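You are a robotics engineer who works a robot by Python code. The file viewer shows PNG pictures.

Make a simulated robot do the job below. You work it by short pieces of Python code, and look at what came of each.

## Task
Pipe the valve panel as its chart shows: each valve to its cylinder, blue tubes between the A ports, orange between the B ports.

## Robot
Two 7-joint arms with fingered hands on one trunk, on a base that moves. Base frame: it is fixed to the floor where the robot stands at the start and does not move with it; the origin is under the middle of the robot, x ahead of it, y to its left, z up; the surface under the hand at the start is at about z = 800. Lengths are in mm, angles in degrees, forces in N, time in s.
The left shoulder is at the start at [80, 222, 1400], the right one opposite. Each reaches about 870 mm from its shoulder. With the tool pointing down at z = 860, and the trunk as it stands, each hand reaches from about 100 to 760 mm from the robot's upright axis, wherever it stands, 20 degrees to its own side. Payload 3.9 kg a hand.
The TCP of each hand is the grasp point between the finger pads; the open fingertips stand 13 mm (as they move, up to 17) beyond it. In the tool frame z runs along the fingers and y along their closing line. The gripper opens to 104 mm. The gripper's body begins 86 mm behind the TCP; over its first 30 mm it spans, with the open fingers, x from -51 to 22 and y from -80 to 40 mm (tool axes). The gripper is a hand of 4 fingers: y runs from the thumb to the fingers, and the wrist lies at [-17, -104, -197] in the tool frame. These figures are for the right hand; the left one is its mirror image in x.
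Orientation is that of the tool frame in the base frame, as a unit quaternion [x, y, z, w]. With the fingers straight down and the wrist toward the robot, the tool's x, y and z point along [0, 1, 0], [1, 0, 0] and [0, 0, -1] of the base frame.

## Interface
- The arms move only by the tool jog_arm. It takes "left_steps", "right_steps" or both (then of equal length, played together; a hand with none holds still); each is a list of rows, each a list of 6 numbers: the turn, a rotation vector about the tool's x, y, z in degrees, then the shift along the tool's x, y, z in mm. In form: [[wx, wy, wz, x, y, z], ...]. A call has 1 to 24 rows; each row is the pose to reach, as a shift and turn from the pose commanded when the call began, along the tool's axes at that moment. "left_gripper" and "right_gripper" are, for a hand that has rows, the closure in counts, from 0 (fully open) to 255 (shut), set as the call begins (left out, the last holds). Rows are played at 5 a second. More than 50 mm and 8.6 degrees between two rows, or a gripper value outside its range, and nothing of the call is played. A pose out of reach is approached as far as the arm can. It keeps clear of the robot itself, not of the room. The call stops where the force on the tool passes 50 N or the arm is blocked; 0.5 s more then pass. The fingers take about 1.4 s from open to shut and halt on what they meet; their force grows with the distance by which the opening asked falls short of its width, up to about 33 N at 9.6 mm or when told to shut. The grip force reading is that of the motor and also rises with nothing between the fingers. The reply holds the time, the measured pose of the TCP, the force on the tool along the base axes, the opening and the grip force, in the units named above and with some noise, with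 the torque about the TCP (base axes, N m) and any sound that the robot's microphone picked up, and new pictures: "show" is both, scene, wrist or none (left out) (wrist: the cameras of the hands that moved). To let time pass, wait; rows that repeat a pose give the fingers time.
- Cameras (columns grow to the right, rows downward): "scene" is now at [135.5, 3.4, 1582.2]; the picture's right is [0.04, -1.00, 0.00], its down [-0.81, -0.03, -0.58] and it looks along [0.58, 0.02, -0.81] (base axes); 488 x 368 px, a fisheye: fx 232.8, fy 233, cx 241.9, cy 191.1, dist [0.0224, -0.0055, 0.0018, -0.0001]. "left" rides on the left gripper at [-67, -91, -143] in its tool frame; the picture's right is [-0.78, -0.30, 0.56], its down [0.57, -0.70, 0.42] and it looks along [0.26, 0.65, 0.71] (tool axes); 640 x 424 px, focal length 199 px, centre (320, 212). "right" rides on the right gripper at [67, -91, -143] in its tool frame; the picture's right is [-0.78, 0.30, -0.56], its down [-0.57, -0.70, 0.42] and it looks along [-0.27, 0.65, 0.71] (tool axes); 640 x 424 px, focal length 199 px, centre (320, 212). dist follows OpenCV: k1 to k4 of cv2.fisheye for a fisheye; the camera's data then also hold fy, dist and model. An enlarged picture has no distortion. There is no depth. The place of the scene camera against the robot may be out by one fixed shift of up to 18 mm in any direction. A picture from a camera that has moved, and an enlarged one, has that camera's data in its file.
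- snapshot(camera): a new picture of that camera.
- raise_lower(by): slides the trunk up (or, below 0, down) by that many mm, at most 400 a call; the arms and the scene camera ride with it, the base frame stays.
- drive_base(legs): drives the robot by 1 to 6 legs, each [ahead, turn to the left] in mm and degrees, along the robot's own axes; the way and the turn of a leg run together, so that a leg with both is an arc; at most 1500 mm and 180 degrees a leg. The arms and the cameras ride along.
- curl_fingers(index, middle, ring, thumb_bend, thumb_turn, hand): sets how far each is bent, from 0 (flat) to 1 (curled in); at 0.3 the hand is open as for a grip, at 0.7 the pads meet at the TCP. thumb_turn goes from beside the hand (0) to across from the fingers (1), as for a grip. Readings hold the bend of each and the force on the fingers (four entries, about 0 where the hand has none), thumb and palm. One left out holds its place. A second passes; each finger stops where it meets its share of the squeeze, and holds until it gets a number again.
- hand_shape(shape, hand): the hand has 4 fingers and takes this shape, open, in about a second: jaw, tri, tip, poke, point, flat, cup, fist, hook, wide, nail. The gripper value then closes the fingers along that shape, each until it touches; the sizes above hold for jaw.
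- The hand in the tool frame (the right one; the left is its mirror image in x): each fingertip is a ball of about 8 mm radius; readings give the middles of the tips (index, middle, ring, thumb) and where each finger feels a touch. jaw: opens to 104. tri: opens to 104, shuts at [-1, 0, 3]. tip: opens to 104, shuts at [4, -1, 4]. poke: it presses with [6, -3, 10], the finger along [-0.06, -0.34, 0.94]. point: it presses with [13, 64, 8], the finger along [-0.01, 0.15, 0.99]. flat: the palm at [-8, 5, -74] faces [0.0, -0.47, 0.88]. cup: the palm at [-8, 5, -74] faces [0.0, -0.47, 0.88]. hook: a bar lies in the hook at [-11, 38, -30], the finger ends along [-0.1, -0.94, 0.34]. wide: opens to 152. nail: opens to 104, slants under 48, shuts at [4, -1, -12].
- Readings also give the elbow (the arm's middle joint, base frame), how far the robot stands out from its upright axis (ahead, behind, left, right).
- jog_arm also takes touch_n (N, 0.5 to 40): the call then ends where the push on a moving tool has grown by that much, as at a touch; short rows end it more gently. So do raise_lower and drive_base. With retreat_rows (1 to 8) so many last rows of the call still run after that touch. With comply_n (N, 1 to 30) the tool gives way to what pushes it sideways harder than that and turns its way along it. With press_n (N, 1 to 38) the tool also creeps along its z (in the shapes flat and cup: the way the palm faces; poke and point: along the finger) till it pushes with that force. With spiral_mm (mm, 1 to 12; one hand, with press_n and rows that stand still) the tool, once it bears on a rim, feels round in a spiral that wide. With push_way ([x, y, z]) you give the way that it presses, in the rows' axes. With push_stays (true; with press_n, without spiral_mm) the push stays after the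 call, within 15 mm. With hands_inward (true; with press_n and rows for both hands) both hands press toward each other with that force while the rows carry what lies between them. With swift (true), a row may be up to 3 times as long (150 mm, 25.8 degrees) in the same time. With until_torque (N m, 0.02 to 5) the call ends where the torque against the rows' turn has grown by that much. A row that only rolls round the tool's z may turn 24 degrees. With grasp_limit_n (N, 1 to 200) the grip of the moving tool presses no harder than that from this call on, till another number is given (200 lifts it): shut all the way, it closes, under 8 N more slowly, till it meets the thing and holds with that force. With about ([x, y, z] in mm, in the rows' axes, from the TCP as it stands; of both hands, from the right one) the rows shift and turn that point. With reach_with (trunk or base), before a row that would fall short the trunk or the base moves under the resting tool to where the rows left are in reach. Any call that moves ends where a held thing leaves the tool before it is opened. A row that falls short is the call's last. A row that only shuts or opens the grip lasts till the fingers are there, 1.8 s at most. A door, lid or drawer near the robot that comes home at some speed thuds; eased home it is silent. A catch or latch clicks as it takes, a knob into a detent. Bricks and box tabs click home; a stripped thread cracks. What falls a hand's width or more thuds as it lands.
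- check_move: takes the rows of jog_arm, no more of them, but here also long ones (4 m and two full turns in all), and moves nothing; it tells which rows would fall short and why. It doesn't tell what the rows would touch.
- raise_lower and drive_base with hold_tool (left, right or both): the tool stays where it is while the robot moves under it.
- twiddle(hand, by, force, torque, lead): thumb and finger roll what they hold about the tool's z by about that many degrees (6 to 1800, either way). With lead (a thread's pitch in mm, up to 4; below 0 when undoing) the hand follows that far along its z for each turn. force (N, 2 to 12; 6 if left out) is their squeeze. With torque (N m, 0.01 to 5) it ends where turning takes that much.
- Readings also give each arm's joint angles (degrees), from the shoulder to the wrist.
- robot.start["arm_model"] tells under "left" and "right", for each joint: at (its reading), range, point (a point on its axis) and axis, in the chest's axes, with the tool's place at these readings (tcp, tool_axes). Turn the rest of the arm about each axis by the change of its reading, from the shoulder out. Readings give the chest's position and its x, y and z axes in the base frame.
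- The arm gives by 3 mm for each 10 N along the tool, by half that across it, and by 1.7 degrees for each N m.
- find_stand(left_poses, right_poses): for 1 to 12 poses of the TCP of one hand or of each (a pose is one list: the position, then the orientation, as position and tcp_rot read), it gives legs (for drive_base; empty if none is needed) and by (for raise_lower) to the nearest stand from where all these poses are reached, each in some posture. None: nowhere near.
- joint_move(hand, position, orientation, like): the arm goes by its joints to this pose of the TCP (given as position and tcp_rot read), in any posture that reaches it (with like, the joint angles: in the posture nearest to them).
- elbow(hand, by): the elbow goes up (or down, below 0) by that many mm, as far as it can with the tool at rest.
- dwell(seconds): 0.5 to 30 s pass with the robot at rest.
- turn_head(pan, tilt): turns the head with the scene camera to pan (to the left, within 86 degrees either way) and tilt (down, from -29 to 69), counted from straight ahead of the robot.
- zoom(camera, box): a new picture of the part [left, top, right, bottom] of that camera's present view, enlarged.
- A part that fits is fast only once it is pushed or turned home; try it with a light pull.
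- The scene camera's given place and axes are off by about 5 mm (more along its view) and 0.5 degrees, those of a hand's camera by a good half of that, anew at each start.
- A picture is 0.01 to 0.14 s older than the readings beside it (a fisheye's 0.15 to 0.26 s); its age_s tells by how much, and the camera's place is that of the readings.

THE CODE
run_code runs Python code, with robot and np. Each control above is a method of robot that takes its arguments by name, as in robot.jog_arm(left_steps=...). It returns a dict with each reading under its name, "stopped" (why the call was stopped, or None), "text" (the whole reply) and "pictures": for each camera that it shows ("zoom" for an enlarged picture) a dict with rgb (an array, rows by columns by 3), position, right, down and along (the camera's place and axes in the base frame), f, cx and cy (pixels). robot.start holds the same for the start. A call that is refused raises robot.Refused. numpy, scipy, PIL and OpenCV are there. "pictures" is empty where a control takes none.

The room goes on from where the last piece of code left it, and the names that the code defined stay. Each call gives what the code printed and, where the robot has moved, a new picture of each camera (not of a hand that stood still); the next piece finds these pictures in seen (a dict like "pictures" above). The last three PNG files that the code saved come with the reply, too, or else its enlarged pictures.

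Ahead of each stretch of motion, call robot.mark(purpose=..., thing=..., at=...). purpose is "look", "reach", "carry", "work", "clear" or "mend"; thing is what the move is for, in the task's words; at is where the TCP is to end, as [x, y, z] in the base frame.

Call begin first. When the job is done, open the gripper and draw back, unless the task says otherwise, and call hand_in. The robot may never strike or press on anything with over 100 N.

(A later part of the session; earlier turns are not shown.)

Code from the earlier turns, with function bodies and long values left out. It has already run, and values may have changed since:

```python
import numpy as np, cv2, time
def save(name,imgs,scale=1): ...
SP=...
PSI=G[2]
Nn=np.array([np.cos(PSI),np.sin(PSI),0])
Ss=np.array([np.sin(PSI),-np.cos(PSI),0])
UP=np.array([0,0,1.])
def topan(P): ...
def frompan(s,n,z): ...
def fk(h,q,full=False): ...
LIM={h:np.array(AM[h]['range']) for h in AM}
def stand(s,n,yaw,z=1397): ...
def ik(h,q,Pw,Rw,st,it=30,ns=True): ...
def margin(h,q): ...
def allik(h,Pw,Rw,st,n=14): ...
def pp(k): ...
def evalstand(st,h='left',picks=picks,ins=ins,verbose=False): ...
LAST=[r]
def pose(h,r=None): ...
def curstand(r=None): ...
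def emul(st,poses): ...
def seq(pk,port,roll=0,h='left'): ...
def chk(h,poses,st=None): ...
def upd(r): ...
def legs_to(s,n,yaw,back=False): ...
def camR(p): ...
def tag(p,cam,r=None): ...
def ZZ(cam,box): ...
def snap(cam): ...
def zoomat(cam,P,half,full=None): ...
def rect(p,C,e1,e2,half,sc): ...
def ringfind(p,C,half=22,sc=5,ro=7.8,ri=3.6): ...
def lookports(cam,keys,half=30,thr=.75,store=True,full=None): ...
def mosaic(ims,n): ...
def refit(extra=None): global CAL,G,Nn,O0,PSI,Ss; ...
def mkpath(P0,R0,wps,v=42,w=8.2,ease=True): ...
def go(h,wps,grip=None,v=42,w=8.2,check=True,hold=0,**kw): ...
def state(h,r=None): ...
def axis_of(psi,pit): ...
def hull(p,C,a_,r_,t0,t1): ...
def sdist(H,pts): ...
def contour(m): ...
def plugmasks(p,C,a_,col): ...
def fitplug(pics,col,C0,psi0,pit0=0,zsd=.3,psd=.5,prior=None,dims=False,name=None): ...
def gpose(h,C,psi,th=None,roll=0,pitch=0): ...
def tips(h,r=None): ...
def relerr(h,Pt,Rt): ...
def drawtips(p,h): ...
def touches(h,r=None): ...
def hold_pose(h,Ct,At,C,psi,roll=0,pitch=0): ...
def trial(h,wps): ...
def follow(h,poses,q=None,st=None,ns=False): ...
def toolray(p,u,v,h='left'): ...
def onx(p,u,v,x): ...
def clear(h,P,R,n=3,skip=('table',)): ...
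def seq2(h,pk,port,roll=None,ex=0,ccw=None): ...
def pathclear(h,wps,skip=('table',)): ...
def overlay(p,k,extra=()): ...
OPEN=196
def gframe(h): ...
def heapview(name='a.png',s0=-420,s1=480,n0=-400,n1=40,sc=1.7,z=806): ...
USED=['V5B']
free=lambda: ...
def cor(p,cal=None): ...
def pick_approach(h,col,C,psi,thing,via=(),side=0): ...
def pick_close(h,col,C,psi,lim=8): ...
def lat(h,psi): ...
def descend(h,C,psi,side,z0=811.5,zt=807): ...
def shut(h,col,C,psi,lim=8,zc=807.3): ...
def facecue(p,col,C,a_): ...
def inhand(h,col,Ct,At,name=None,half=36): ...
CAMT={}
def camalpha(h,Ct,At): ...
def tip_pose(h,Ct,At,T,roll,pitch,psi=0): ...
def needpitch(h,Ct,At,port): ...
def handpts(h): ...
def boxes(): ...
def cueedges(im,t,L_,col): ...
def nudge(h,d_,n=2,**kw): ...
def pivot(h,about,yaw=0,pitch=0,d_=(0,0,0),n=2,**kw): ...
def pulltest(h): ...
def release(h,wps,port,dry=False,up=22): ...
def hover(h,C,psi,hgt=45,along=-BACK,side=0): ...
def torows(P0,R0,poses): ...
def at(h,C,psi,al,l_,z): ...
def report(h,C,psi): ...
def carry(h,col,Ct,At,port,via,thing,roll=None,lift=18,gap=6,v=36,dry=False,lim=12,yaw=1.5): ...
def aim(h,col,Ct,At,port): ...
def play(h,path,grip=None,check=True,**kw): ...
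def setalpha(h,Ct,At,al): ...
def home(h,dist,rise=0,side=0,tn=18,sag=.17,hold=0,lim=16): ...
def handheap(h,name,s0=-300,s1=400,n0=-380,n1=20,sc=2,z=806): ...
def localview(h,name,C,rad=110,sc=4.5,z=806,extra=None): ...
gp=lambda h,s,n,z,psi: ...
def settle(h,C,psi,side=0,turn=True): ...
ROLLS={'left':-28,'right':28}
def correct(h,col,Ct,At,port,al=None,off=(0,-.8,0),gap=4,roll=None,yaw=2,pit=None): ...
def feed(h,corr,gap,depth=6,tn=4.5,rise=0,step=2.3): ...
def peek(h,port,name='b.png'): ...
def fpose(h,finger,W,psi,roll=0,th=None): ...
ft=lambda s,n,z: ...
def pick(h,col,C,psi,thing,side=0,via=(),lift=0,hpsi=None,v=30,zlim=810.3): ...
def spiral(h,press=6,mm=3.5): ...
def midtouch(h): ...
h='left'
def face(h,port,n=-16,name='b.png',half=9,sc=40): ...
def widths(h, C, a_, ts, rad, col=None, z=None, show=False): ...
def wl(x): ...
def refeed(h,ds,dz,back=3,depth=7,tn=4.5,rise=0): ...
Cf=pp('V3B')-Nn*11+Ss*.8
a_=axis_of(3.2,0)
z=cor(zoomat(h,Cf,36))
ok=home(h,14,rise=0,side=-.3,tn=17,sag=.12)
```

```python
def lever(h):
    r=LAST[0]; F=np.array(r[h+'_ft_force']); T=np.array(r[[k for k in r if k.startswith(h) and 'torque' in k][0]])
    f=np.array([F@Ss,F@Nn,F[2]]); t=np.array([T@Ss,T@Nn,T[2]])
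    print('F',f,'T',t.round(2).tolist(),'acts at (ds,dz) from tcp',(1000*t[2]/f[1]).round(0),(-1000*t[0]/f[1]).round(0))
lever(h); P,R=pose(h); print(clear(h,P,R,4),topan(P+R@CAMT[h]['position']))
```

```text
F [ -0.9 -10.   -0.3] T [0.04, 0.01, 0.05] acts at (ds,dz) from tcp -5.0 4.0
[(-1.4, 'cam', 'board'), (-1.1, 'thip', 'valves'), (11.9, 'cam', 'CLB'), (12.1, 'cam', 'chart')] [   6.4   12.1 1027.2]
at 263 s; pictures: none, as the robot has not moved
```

```python
ok=home(h,4.4,tn=7,sag=.05,lim=18); print(ok); lever(h)
```

```text
t 263.7 tcp [ 20.8 -12.2 846.9] F(s,n,z) [ -1.8 -13.5  -1.2] w 0.8 gf 17.8 ff [20.2, 0.1, 0.0, 0.0, 18.3, 0.1]
  tips [[-7.8, 5.8, -11.8], [11.8, -1.6, -57.2], [29.2, -3.1, -63.9], [4.7, -13.5, -13.3]] q [ -8  11   8  93   0 -87 156] elbow [ -82.  -393.4 1099. ]
  | left joints allow a turn about the tool's z of: [130.0, -120.0]
  | heard: snap
moved [-0.5  3.4 -1.9] turn [-0.3  0.  -0.2] [[14.1, -13.1, 851.4], None, None, [26.1, -13.5, 856.4]]
True
F [ -1.8 -13.5  -1.2] T [0.1, -0.03, 0.02] acts at (ds,dz) from tcp -1.0 7.0
at 264 s; pictures: scene
```

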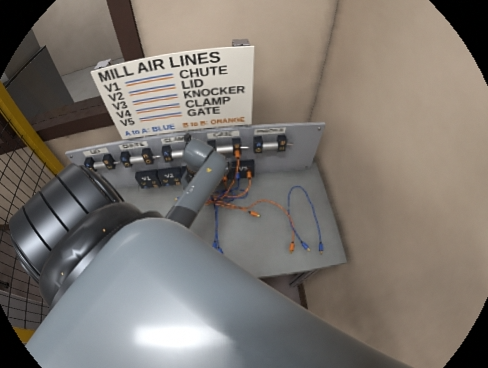

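```python
print(pulltest(h)); USED.append('V3B')
heapview('a.png',-100,500,-400,40,2.4)
```

```text
pull: F [-1.8  1.7 -0.6] moved [ 1.  -3.2  0.5] []
True
at 265 s; pictures: scene, a.png
```

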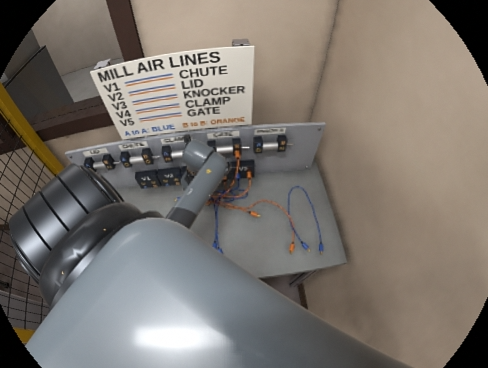

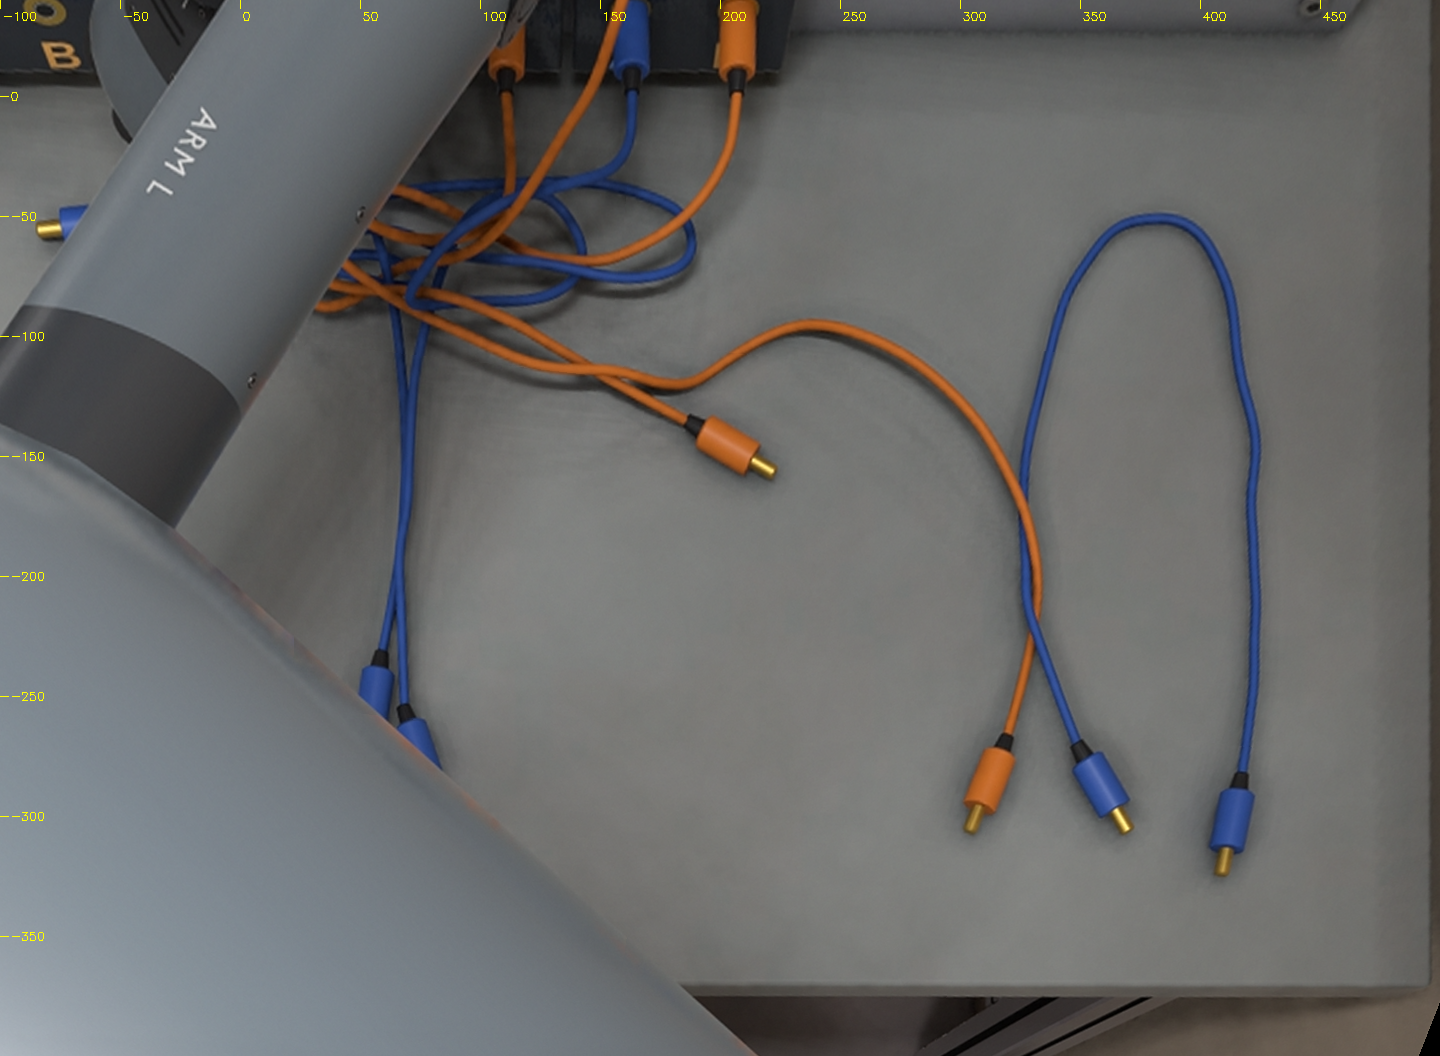

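```python
print([l for l in LAST[0]['text'].split('\n') if l.startswith(('stands','robot x','trunk','chest'))])
print(topan(pose('right')[0]),LAST[0]['right_joint angles'])
tasks=[((-66,-57,100),'V3A'),((-50,-113,95),'KNA'),((-305,-270,120),'V2B'),((-280,-307,120),'LIB'),((-208,-131,90),'V1B'),((-110,-250,140),'V1A'),((-110,-250,160),'CHA'),((-210,-170,90),'CHB')]
def ev(hh,st,tasks,q0):
    out=[]
    for pk,port in tasks:
        sq=seq2(hh,pk,port,roll=ROLLS[hh]); q,e=ik(hh,q0,*sq[-1],st,60); qi=q.copy(); path=mkpath(*sq[-1],sq[::-1][1:],v=80,w=16)
        res_=follow(hh,path,q,st,True); em=max([e]+[x for _,x in res_]); mg=min(margin(hh,x) for x,_ in res_+[(qi,0)])
        out.append('%s e%.0f m%.0f J6 %.0f J7 %.0f'%(port,em,mg,qi[5],qi[6]))
    return out
print(LIM['right'].tolist())
q0=np.array([-10,10,7,95,-1,-87,157.])
print(fk('left',q0)[0],fk('right',q0)[0],fk('right',q0*[1,1,-1,1,-1,1,-1])[0])
```

```text
['trunk travel left (down, up): [-832.0, 108.0]', 'robot x, y, heading: [196.1, -114.7, -20.7]', 'stands out: [436.0, 247.0, 505.0, 347.0]', 'chest position: [197.6, -114.1, 1379.2]', 'chest axes: [[0.9367, -0.3502, -0.0003], [0.3502, 0.9367, -0.0005], [0.0004, 0.0004, 1.0]]']
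[ 381.3 -691.4  801.6] [-57.7, 15.0, -19.3, 118.2, -9.6, -54.9, 88.2]
[[-66.0, 170.0], [-23.0, 147.0], [-147.0, 147.0], [2.0, 144.0], [-164.0, 164.0], [-115.0, 115.0], [-172.0, 172.0]]
[ 400.2  448.2 -535.1] [ 400.1 -448.1 -535.2] [ 407.2 -364.1 -555.7]
at 265 s; pictures: none, as the robot has not moved
```

```python
import time; t0=time.time()
for s_,n_,yw in[(-100,-624,42),(-180,-624,42),(-100,-640,20),(-180,-640,20),(-260,-640,20),(-260,-624,42)]:
    print((s_,n_,yw),ev('right',stand(s_,n_,yw,1400),tasks,q0),round(time.time()-t0))
```

```text
(-100, -624, 42) ['V3A e0 m21 J6 -79 J7 146', 'KNA e0 m25 J6 -90 J7 118', 'V2B e0 m15 J6 -81 J7 152', 'LIB e15 m0 J6 -102 J7 172', 'V1B e0 m4 J6 -83 J7 163', 'V1A e2 m0 J6 -83 J7 168', 'CHA e0 m2 J6 -103 J7 166', 'CHB e0 m11 J6 -102 J7 156'] 2
(-180, -624, 42) ['V3A e0 m28 J6 -77 J7 135', 'KNA e0 m23 J6 -86 J7 110', 'V2B e0 m25 J6 -78 J7 142', 'LIB e0 m3 J6 -103 J7 165', 'V1B e0 m14 J6 -81 J7 153', 'V1A e0 m9 J6 -82 J7 159', 'CHA e0 m11 J6 -102 J7 156', 'CHB e0 m14 J6 -100 J7 146'] 3
(-100, -640, 20) ['V3A e0 m18 J6 -78 J7 152', 'KNA e0 m22 J6 -92 J7 122', 'V2B e0 m11 J6 -79 J7 160', 'LIB e10 m0 J6 -90 J7 172', 'V1B e16 m0 J6 -77 J7 172', 'V1A e5 m0 J6 -74 J7 169', 'CHA e8 m0 J6 -96 J7 169', 'CHB e0 m4 J6 -98 J7 167'] 6
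(-180, -640, 20) ['V3A e0 m30 J6 -77 J7 139', 'KNA e0 m27 J6 -87 J7 118', 'V2B e0 m23 J6 -78 J7 147', 'LIB e9 m0 J6 -96 J7 170', 'V1B e0 m9 J6 -79 J7 162', 'V1A e0 m2 J6 -78 J7 169', 'CHA e0 m4 J6 -98 J7 167', 'CHB e0 m14 J6 -99 J7 153'] 8
(-260, -640, 20) ['V3A e0 m30 J6 -75 J7 129', 'KNA e0 m32 J6 -81 J7 111', 'V2B e0 m30 J6 -76 J7 134', 'LIB e0 m6 J6 -99 J7 165', 'V1B e0 m22 J6 -78 J7 149', 'V1A e0 m15 J6 -78 J7 155', 'CHA e0 m14 J6 -99 J7 153', 'CHB e0 m16 J6 -97 J7 141'] 11
(-260, -624, 42) ['V3A e0 m24 J6 -74 J7 125', 'KNA e0 m20 J6 -81 J7 101', 'V2B e0 m22 J6 -76 J7 130', 'LIB e0 m12 J6 -102 J7 155', 'V1B e0 m24 J6 -79 J7 143', 'V1A e0 m9 J6 -80 J7 149', 'CHA e0 m11 J6 -100 J7 146', 'CHB e0 m17 J6 -98 J7 136'] 14
at 265 s; pictures: none, as the robot has not moved
```

```python
def relpath(h,wps,up=22):
    P,R=pose(h); u_=-R[:,2]; u_=u_-Nn*(u_@Nn); u_/=np.linalg.norm(u_)
    return [(P,R)]+mkpath(P,R,[(P+u_*up*.7-Nn*9,R),(P+u_*up*1.4-Nn*42,R)]+wps)
def both(pl,pr,gl=None,gr=None,dry=False,**kw):
    n=max(len(pl),len(pr)); pl=pl+[pl[-1]]*(n-len(pl)); pr=pr+[pr[-1]]*(n-len(pr))
    k=int(np.ceil(n/24)); a_=dict(left_steps=torows(*pose('left'),pl[::-1][::k][::-1]),right_steps=torows(*pose('right'),pr[::-1][::k][::-1]))
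    t=robot.check_move(**a_)['text']; print(t.split('\n')[0],n)
    if dry or not t.startswith('every'): return None
    m=int(np.ceil(n/k)); L0,R0_=pose('left'),pose('right')
    for i in range(0,n,m):
        a_=dict(left_steps=torows(*L0,pl[i:i+m]),right_steps=torows(*R0_,pr[i:i+m]))
        if gl is not None: a_['left_gripper']=gl
        if gr is not None: a_['right_gripper']=gr
        r=upd(robot.jog_arm(**a_,**kw)); L0,R0_=pl[i:i+m][-1],pr[i:i+m][-1]
        if r['stopped']: break
    return r
pl=relpath('left',[gp('left',35,-140,915,-15),gp('left',65,-235,955,-45)])
Pr,Rr=pose('right'); c_,Rc=curstand(); print(Rc.T@(Pr-c_),(Rc.T@Rr).round(2).tolist())
pr=mkpath(Pr,Rr,[(Pr+UP*95+Rc[:,0]*55,Rr)],v=12)
print(len(pl),len(pr),min(clear('left',p,R_,1)[0] for p,R_ in pl[3:]))
robot.mark(purpose='clear',thing='plug in V3 B',at=pl[-1][0].tolist())
r=both(pl,pr,gl=OPEN); state('left'); state('right')
heapview('a.png',-100,500,-400,40,2.4); handheap('left','b.png',-420,250,-380,20,2.2)
```

```text
[ 143.7 -257.3 -577.7] [[0.96, 0.27, -0.07], [0.27, -0.83, 0.48], [0.07, -0.48, -0.87]]
12 11 (61.8, 'thip', 'plugV3B')
every row is in reach 12
t 267.6 tcp [  63.3 -236.7  941.5] F(s,n,z) [ 0.4 -0.3 -0.6] w 24.7 gf 0.1 ff [0.0, 0.1, 0.0, 0.1, 0.1, 0.0]
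  tips [[-8.5, 18.7, -12.7], [10.8, -2.7, -45.2], [30.1, -7.1, -53.1], [-0.2, -20.9, -12.6]] q [-43  22 -35 129 -43 -90 143] elbow [-208.  -517.8 1168.2]
  | left joints allow a turn about the tool's z of: [180.0, -50.0]
  | right joints allow a turn about the tool's z of: [50.0, -360.0]
t 267.6 tcp [ 419.  -652.3  896.4] F(s,n,z) [-0.2  0.8 -0.2] w 103.6 gf 0.0 ff [0.1, 0.0, 0.0, 0.0, 0.1, 0.1]
  tips [[12.1, 58.9, 2.8], [-10.9, 60.0, 4.7], [-35.2, 60.4, -0.2], [0.3, -59.9, 1.4]] q [-55  17 -18 136  -6 -74  86] elbow [ 179.5 -929.3 1204.4]
  | left joints allow a turn about the tool's z of: [180.0, -50.0]
  | right joints allow a turn about the tool's z of: [50.0, -360.0]
at 268 s; pictures: scene, right, left, a.png, b.png
```

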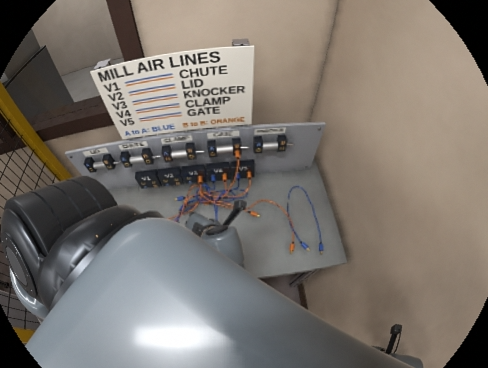

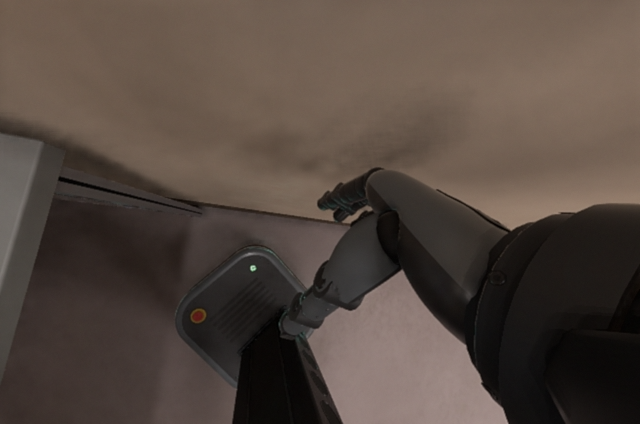

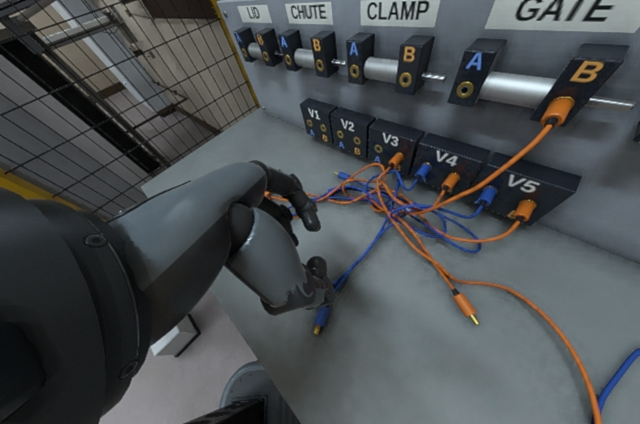

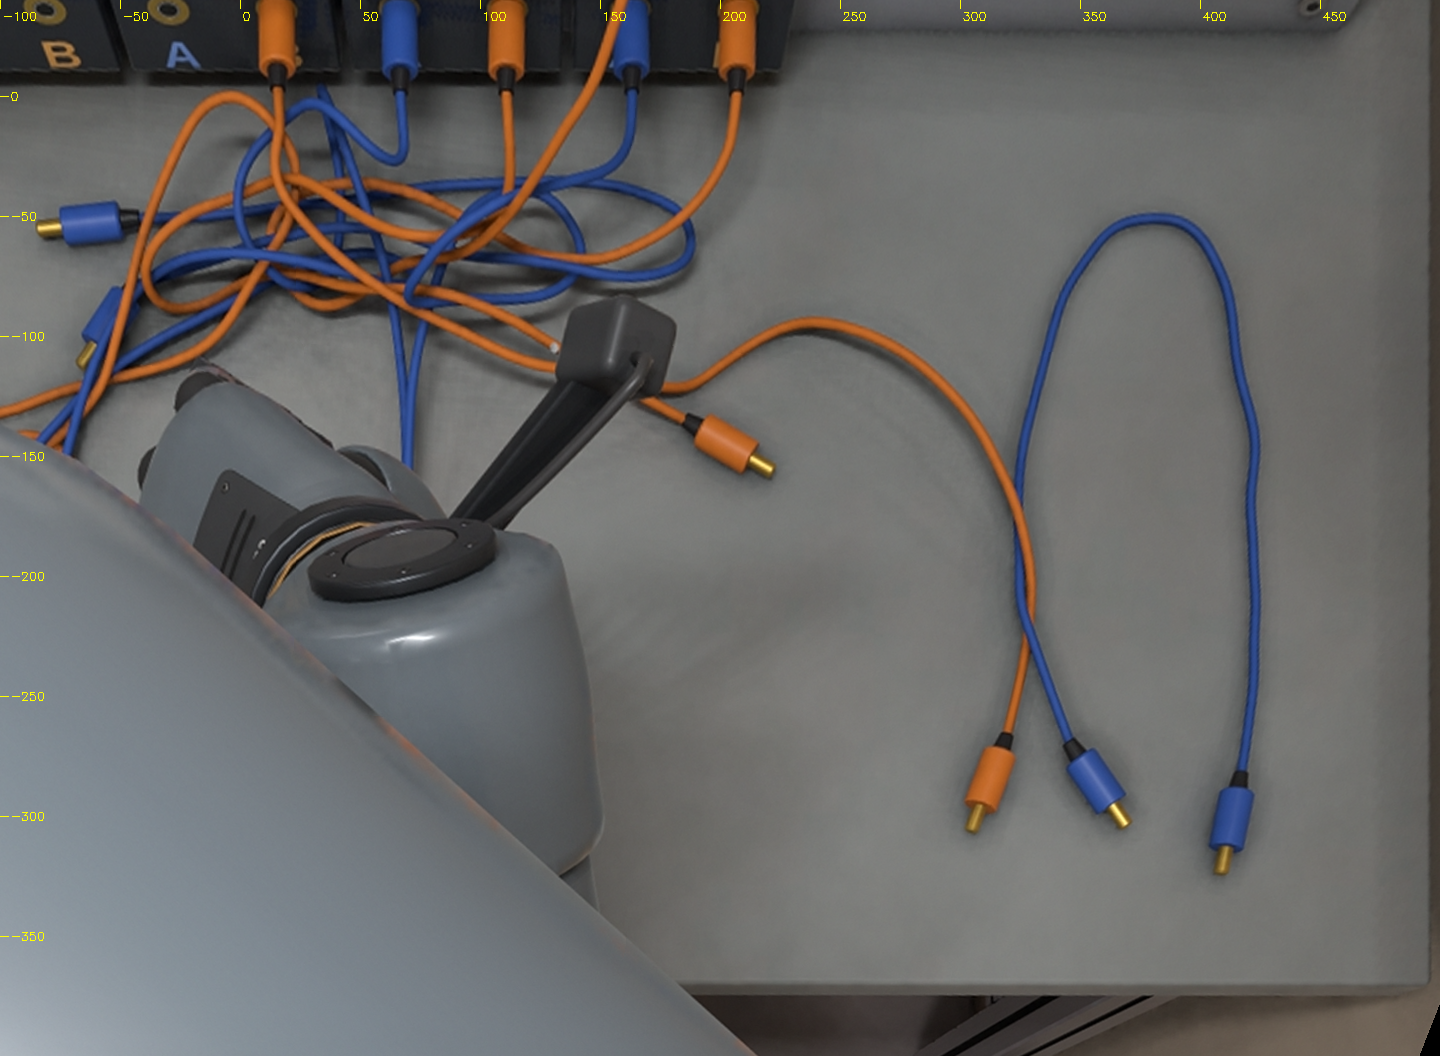

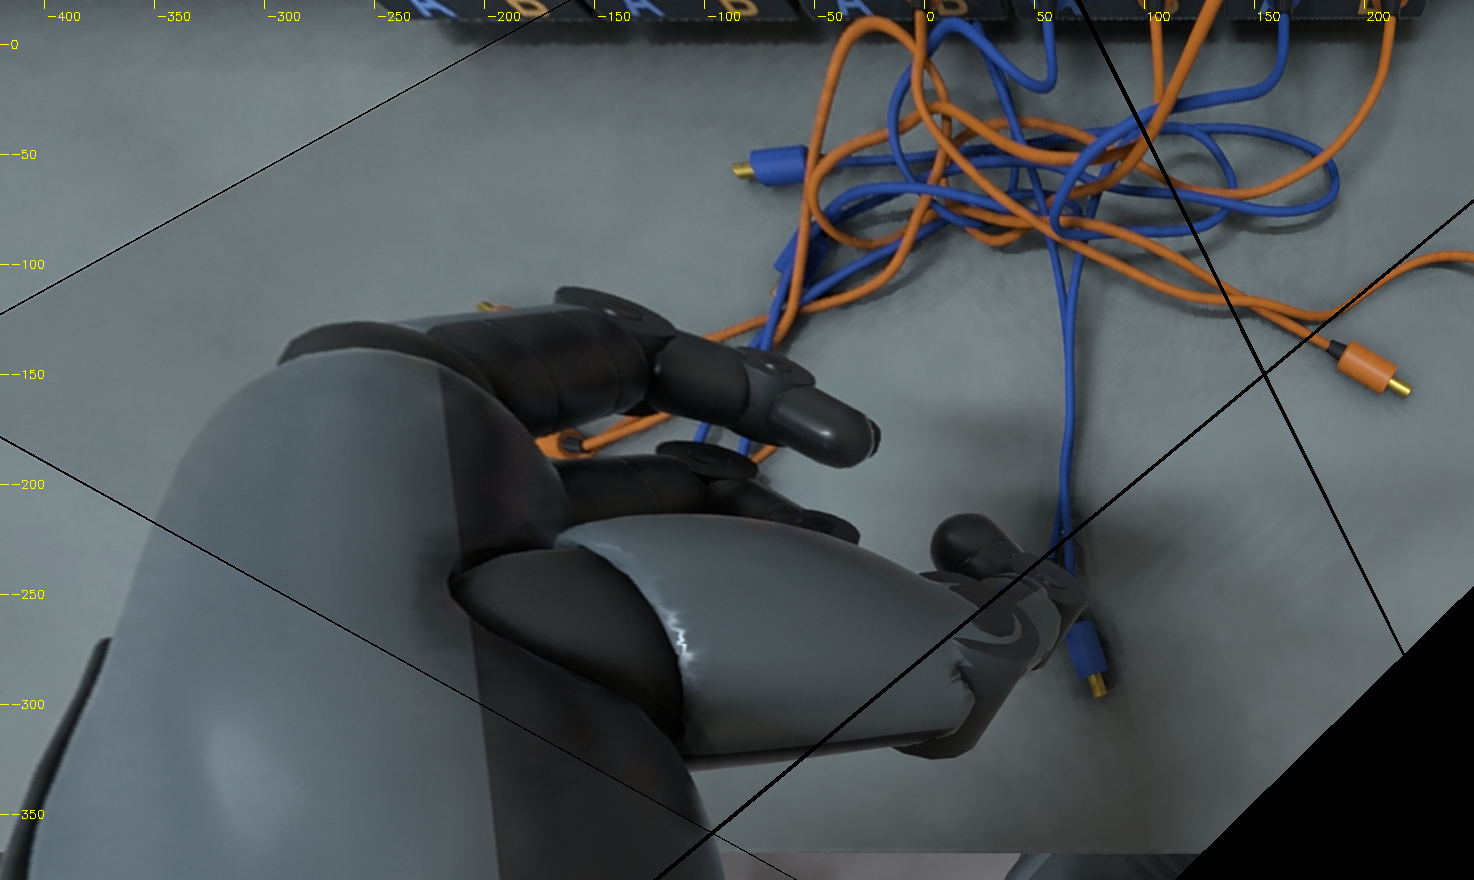

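```python
fl=snap('left')
g_=lambda a_,g=.7: np.clip(255*(a_/255.)**g,0,255).astype(np.uint8)
z=zoomat('left',frompan(40,-80,825),62,fl); save('a.png',[g_(z['rgb'])],2.3)
z=zoomat('scene',frompan(40,-70,815),34); save('b.png',[g_(z['rgb'])],2.6)
save('c.png',[g_(zoomat('left',pp(k)-Nn*12,36,fl)['rgb']) for k in('V3B','GAB')])
```

```text
at 268 s; pictures: a.png, b.png, c.png
```

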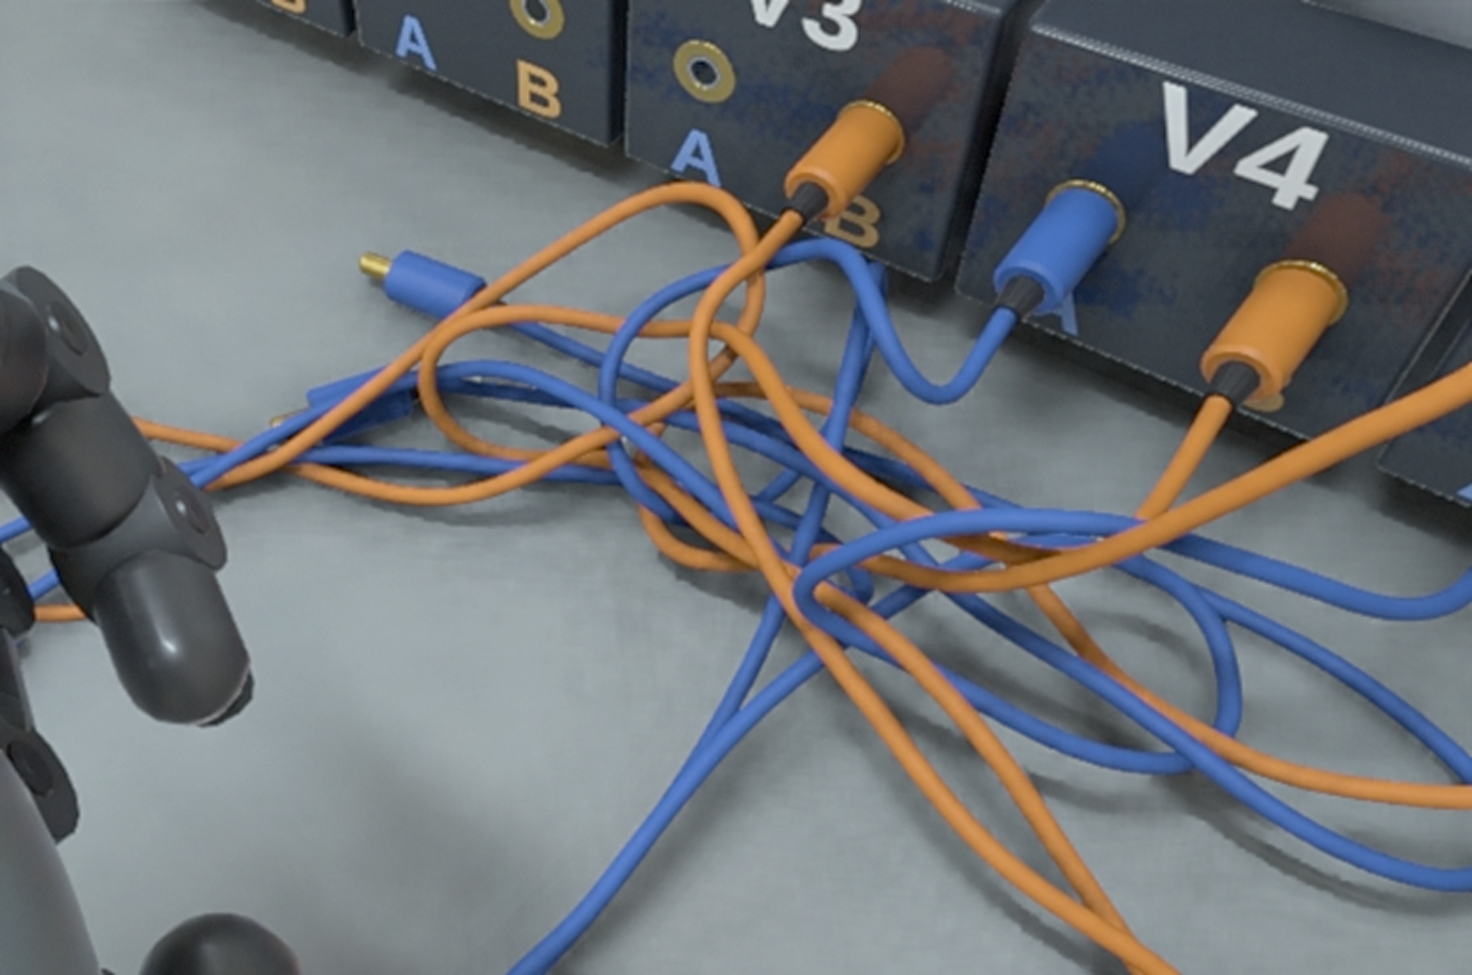

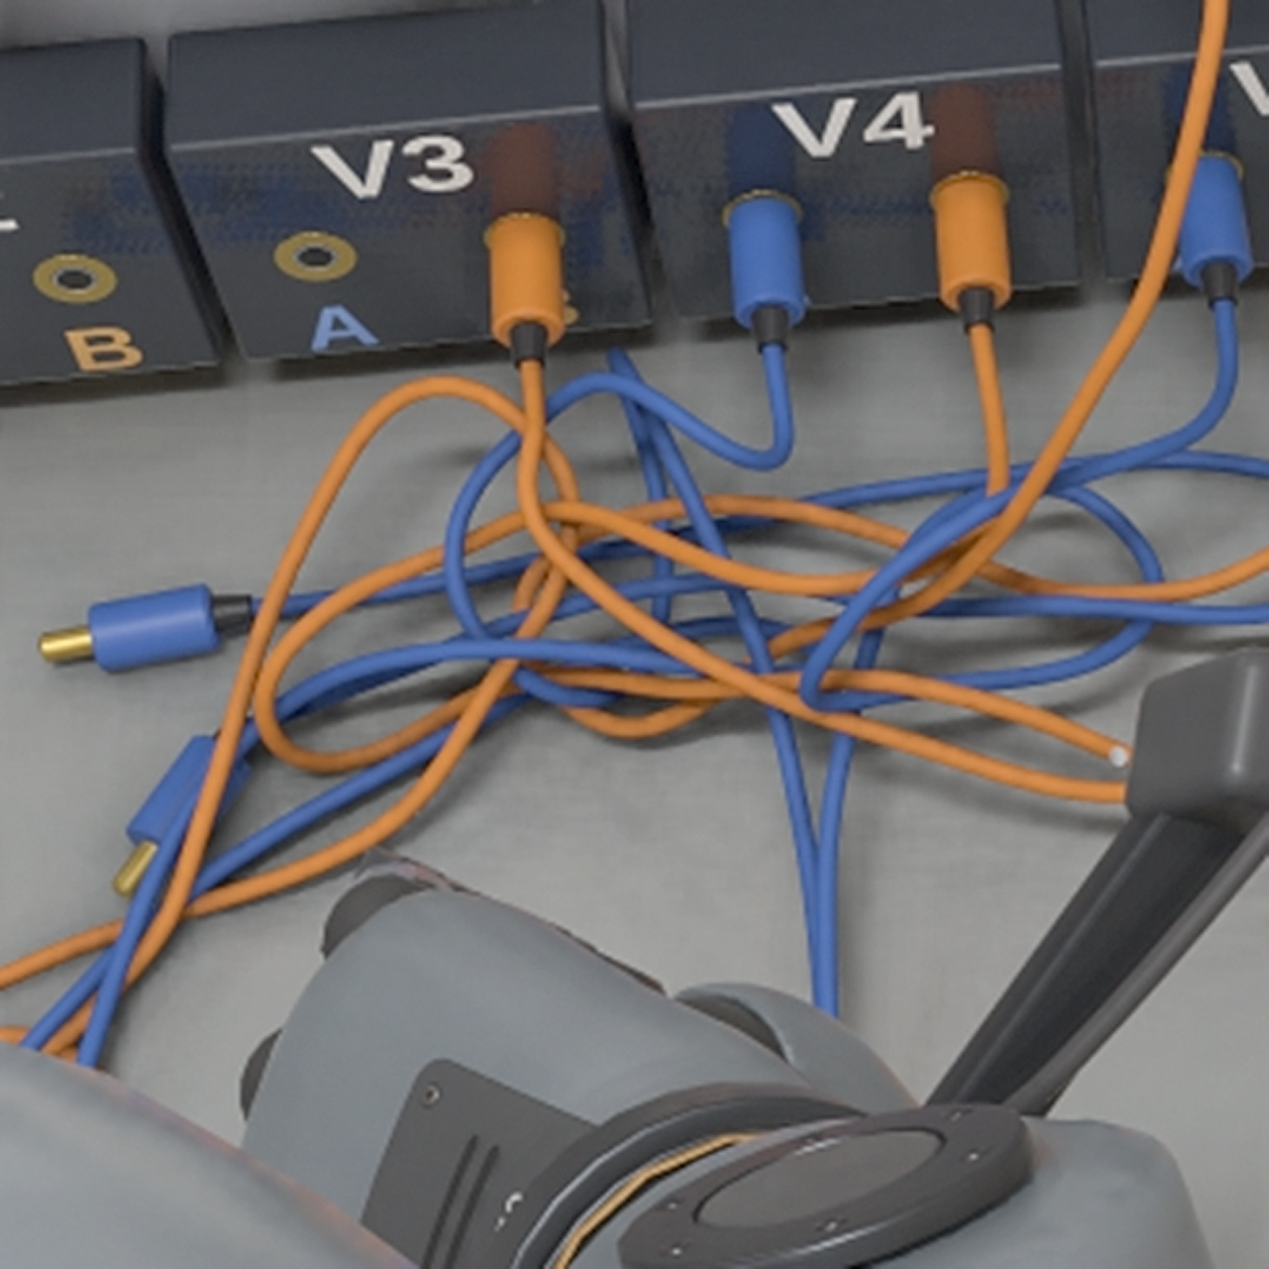

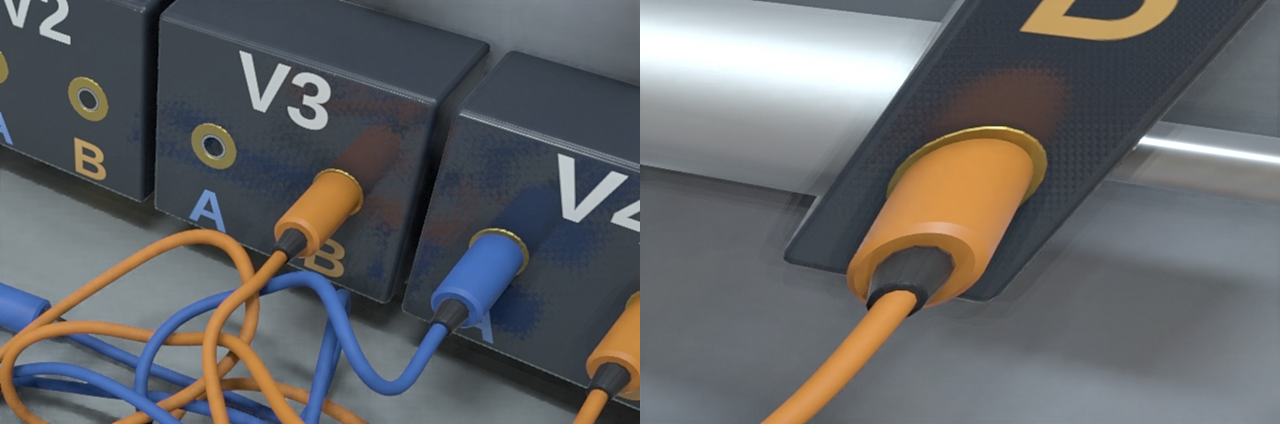

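```python
def base():
    x,y,hd=LAST[0]['robot x, y, heading']; s,n,_=topan(np.array([x,y,0.])); return s,n,hd-np.degrees(PSI)
def vlegs(s1,n1,y1):
    s0,n0,y0=base(); u=lambda y: np.array([-np.sin(np.radians(y)),np.cos(np.radians(y))])
    d=np.linalg.solve(np.c_[u(y0),u(y1)],[s1-s0,n1-n0]); print('via',np.array([s0,n0])+u(y0)*d[0])
    return [[float(d[0]),0],[0,float(y1-y0)],[float(d[1]),0]]
print(base()); legs=vlegs(-235,-640,32); print(legs)
robot.mark(purpose='reach',thing='tube plugs on the left of the table',at=frompan(-120,-330,900).tolist())
r=upd(robot.drive_base(legs=legs)); print(base()); state('right')
r=upd(robot.turn_head(pan=-28,tilt=58))
heapview('a.png',-450,200,-400,40,2.2)
```

```text
(np.float64(93.98575914427636), np.float64(-626.8972855425214), np.float64(-42.29664264162426))
via [-105.9 -846.6]
[[-297.02533422923125, 0], [0, 74.29664264162426], [243.6161025883542, 0]]
(np.float64(-234.44933893798083), np.float64(-639.064304392597), np.float64(32.803357358375735))
t 274.4 tcp [-124.8 -333.6  896.3] F(s,n,z) [-0.4  0.5 -0.2] w 103.6 gf 0.2 ff [0.0, 0.1, 0.1, 0.0, 0.0, 0.0]
  tips [[12.1, 58.9, 2.8], [-10.9, 60.0, 4.7], [-35.2, 60.4, -0.2], [0.3, -59.9, 1.4]] q [-55  16 -18 136  -6 -74  86] elbow [  78.3 -637.1 1203.7]
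at 276 s; pictures: scene, right, left, a.png
```

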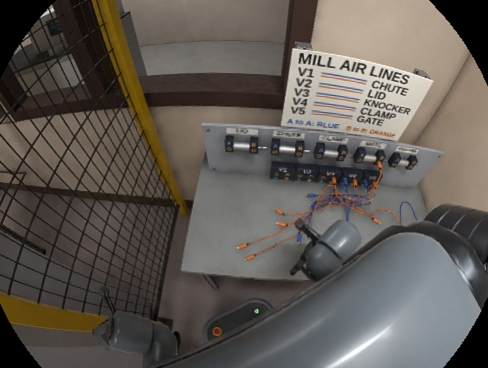

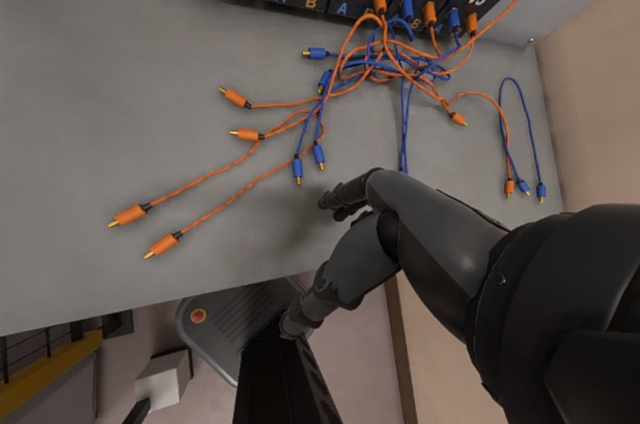

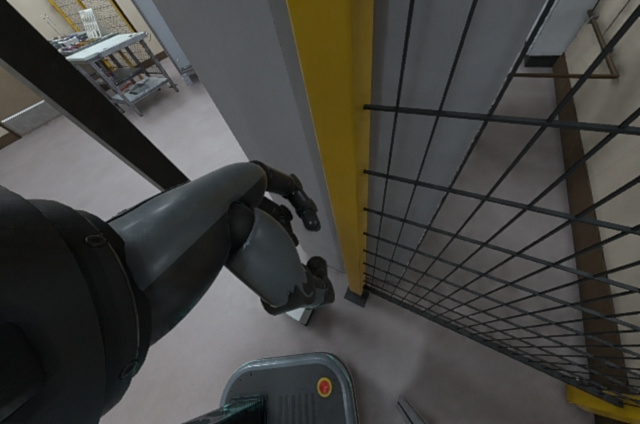

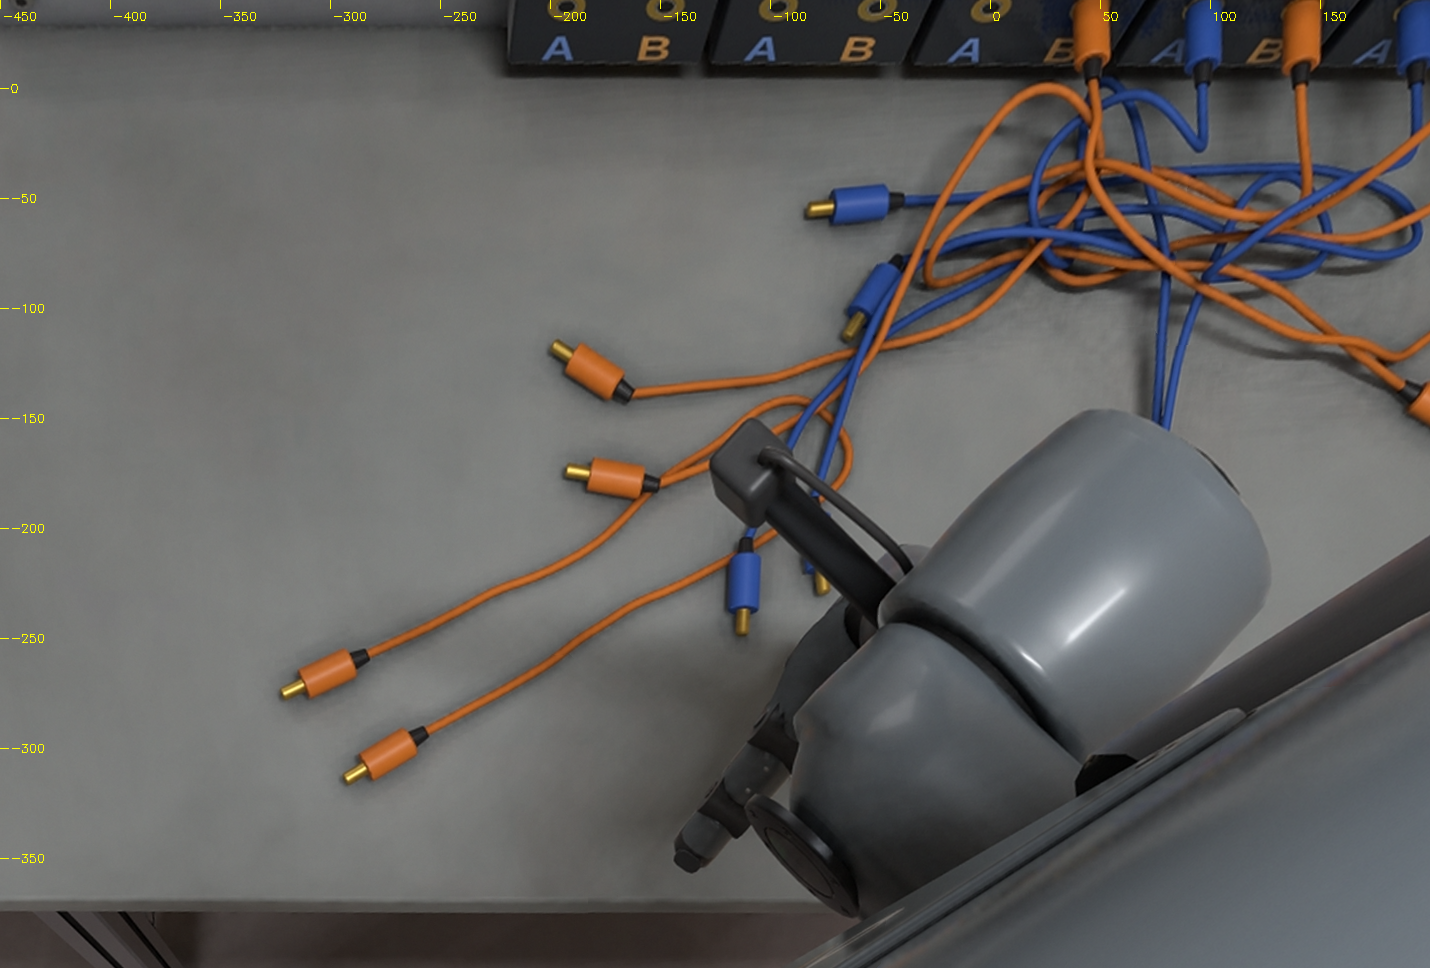

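```python
h='right'; print(topan(pose('left')[0]))
fr=snap('right')
z=zoomat('right',frompan(-100,-150,810),75,fr); save('a.png',[g_(z['rgb'])],2.3)
z=zoomat('scene',frompan(-30,-110,815),36); save('b.png',[g_(z['rgb'])],2.6)
free_=[k for k in SP if k not in USED]
o,ims=lookports('scene',free_,14,store=False)
for k in o: print(k,(topan(o[k])-topan(pp(k))).round(1).tolist(),end='; ')
print(CAMT.keys())
```

```text
[-617.9 -568.   942.7]
V1A [2.2, -0.0, 1.4]; V1B [2.2, -0.0, 1.2]; V2A [2.2, -0.0, 1.0]; V2B [2.2, -0.0, 0.8]; V3A [2.2, -0.0, 0.6]; LIA [2.4, 0.0, 1.8]; LIB [2.2, -0.0, 1.6]; CHA [2.0, -0.0, 1.2]; CHB [2.0, 0.0, 1.0]; CLA [1.8, -0.0, 0.8]; CLB [2.0, 0.0, 0.4]; GAA [2.2, -0.0, 0.2]; KNA [2.6, -0.0, -0.4]; KNB [2.8, 0.0, -0.6]; def cor(p,cal=None):
    cal=cal or CAL; e=cal[p['cam']]; Rc=camR(p); q=dict(p)
    q['position']=p['position']+Rc@e[:3]
    if p['cam']=='scene': q['position']=q['position']+cal['shift']
    R2=Rc@Rot.from_rotvec(e[3:]).as_matrix(); q['right'],q['down'],q['along']=R2.T
    return q

dict_keys(['left', 'right'])
at 276 s; pictures: a.png, b.png
```

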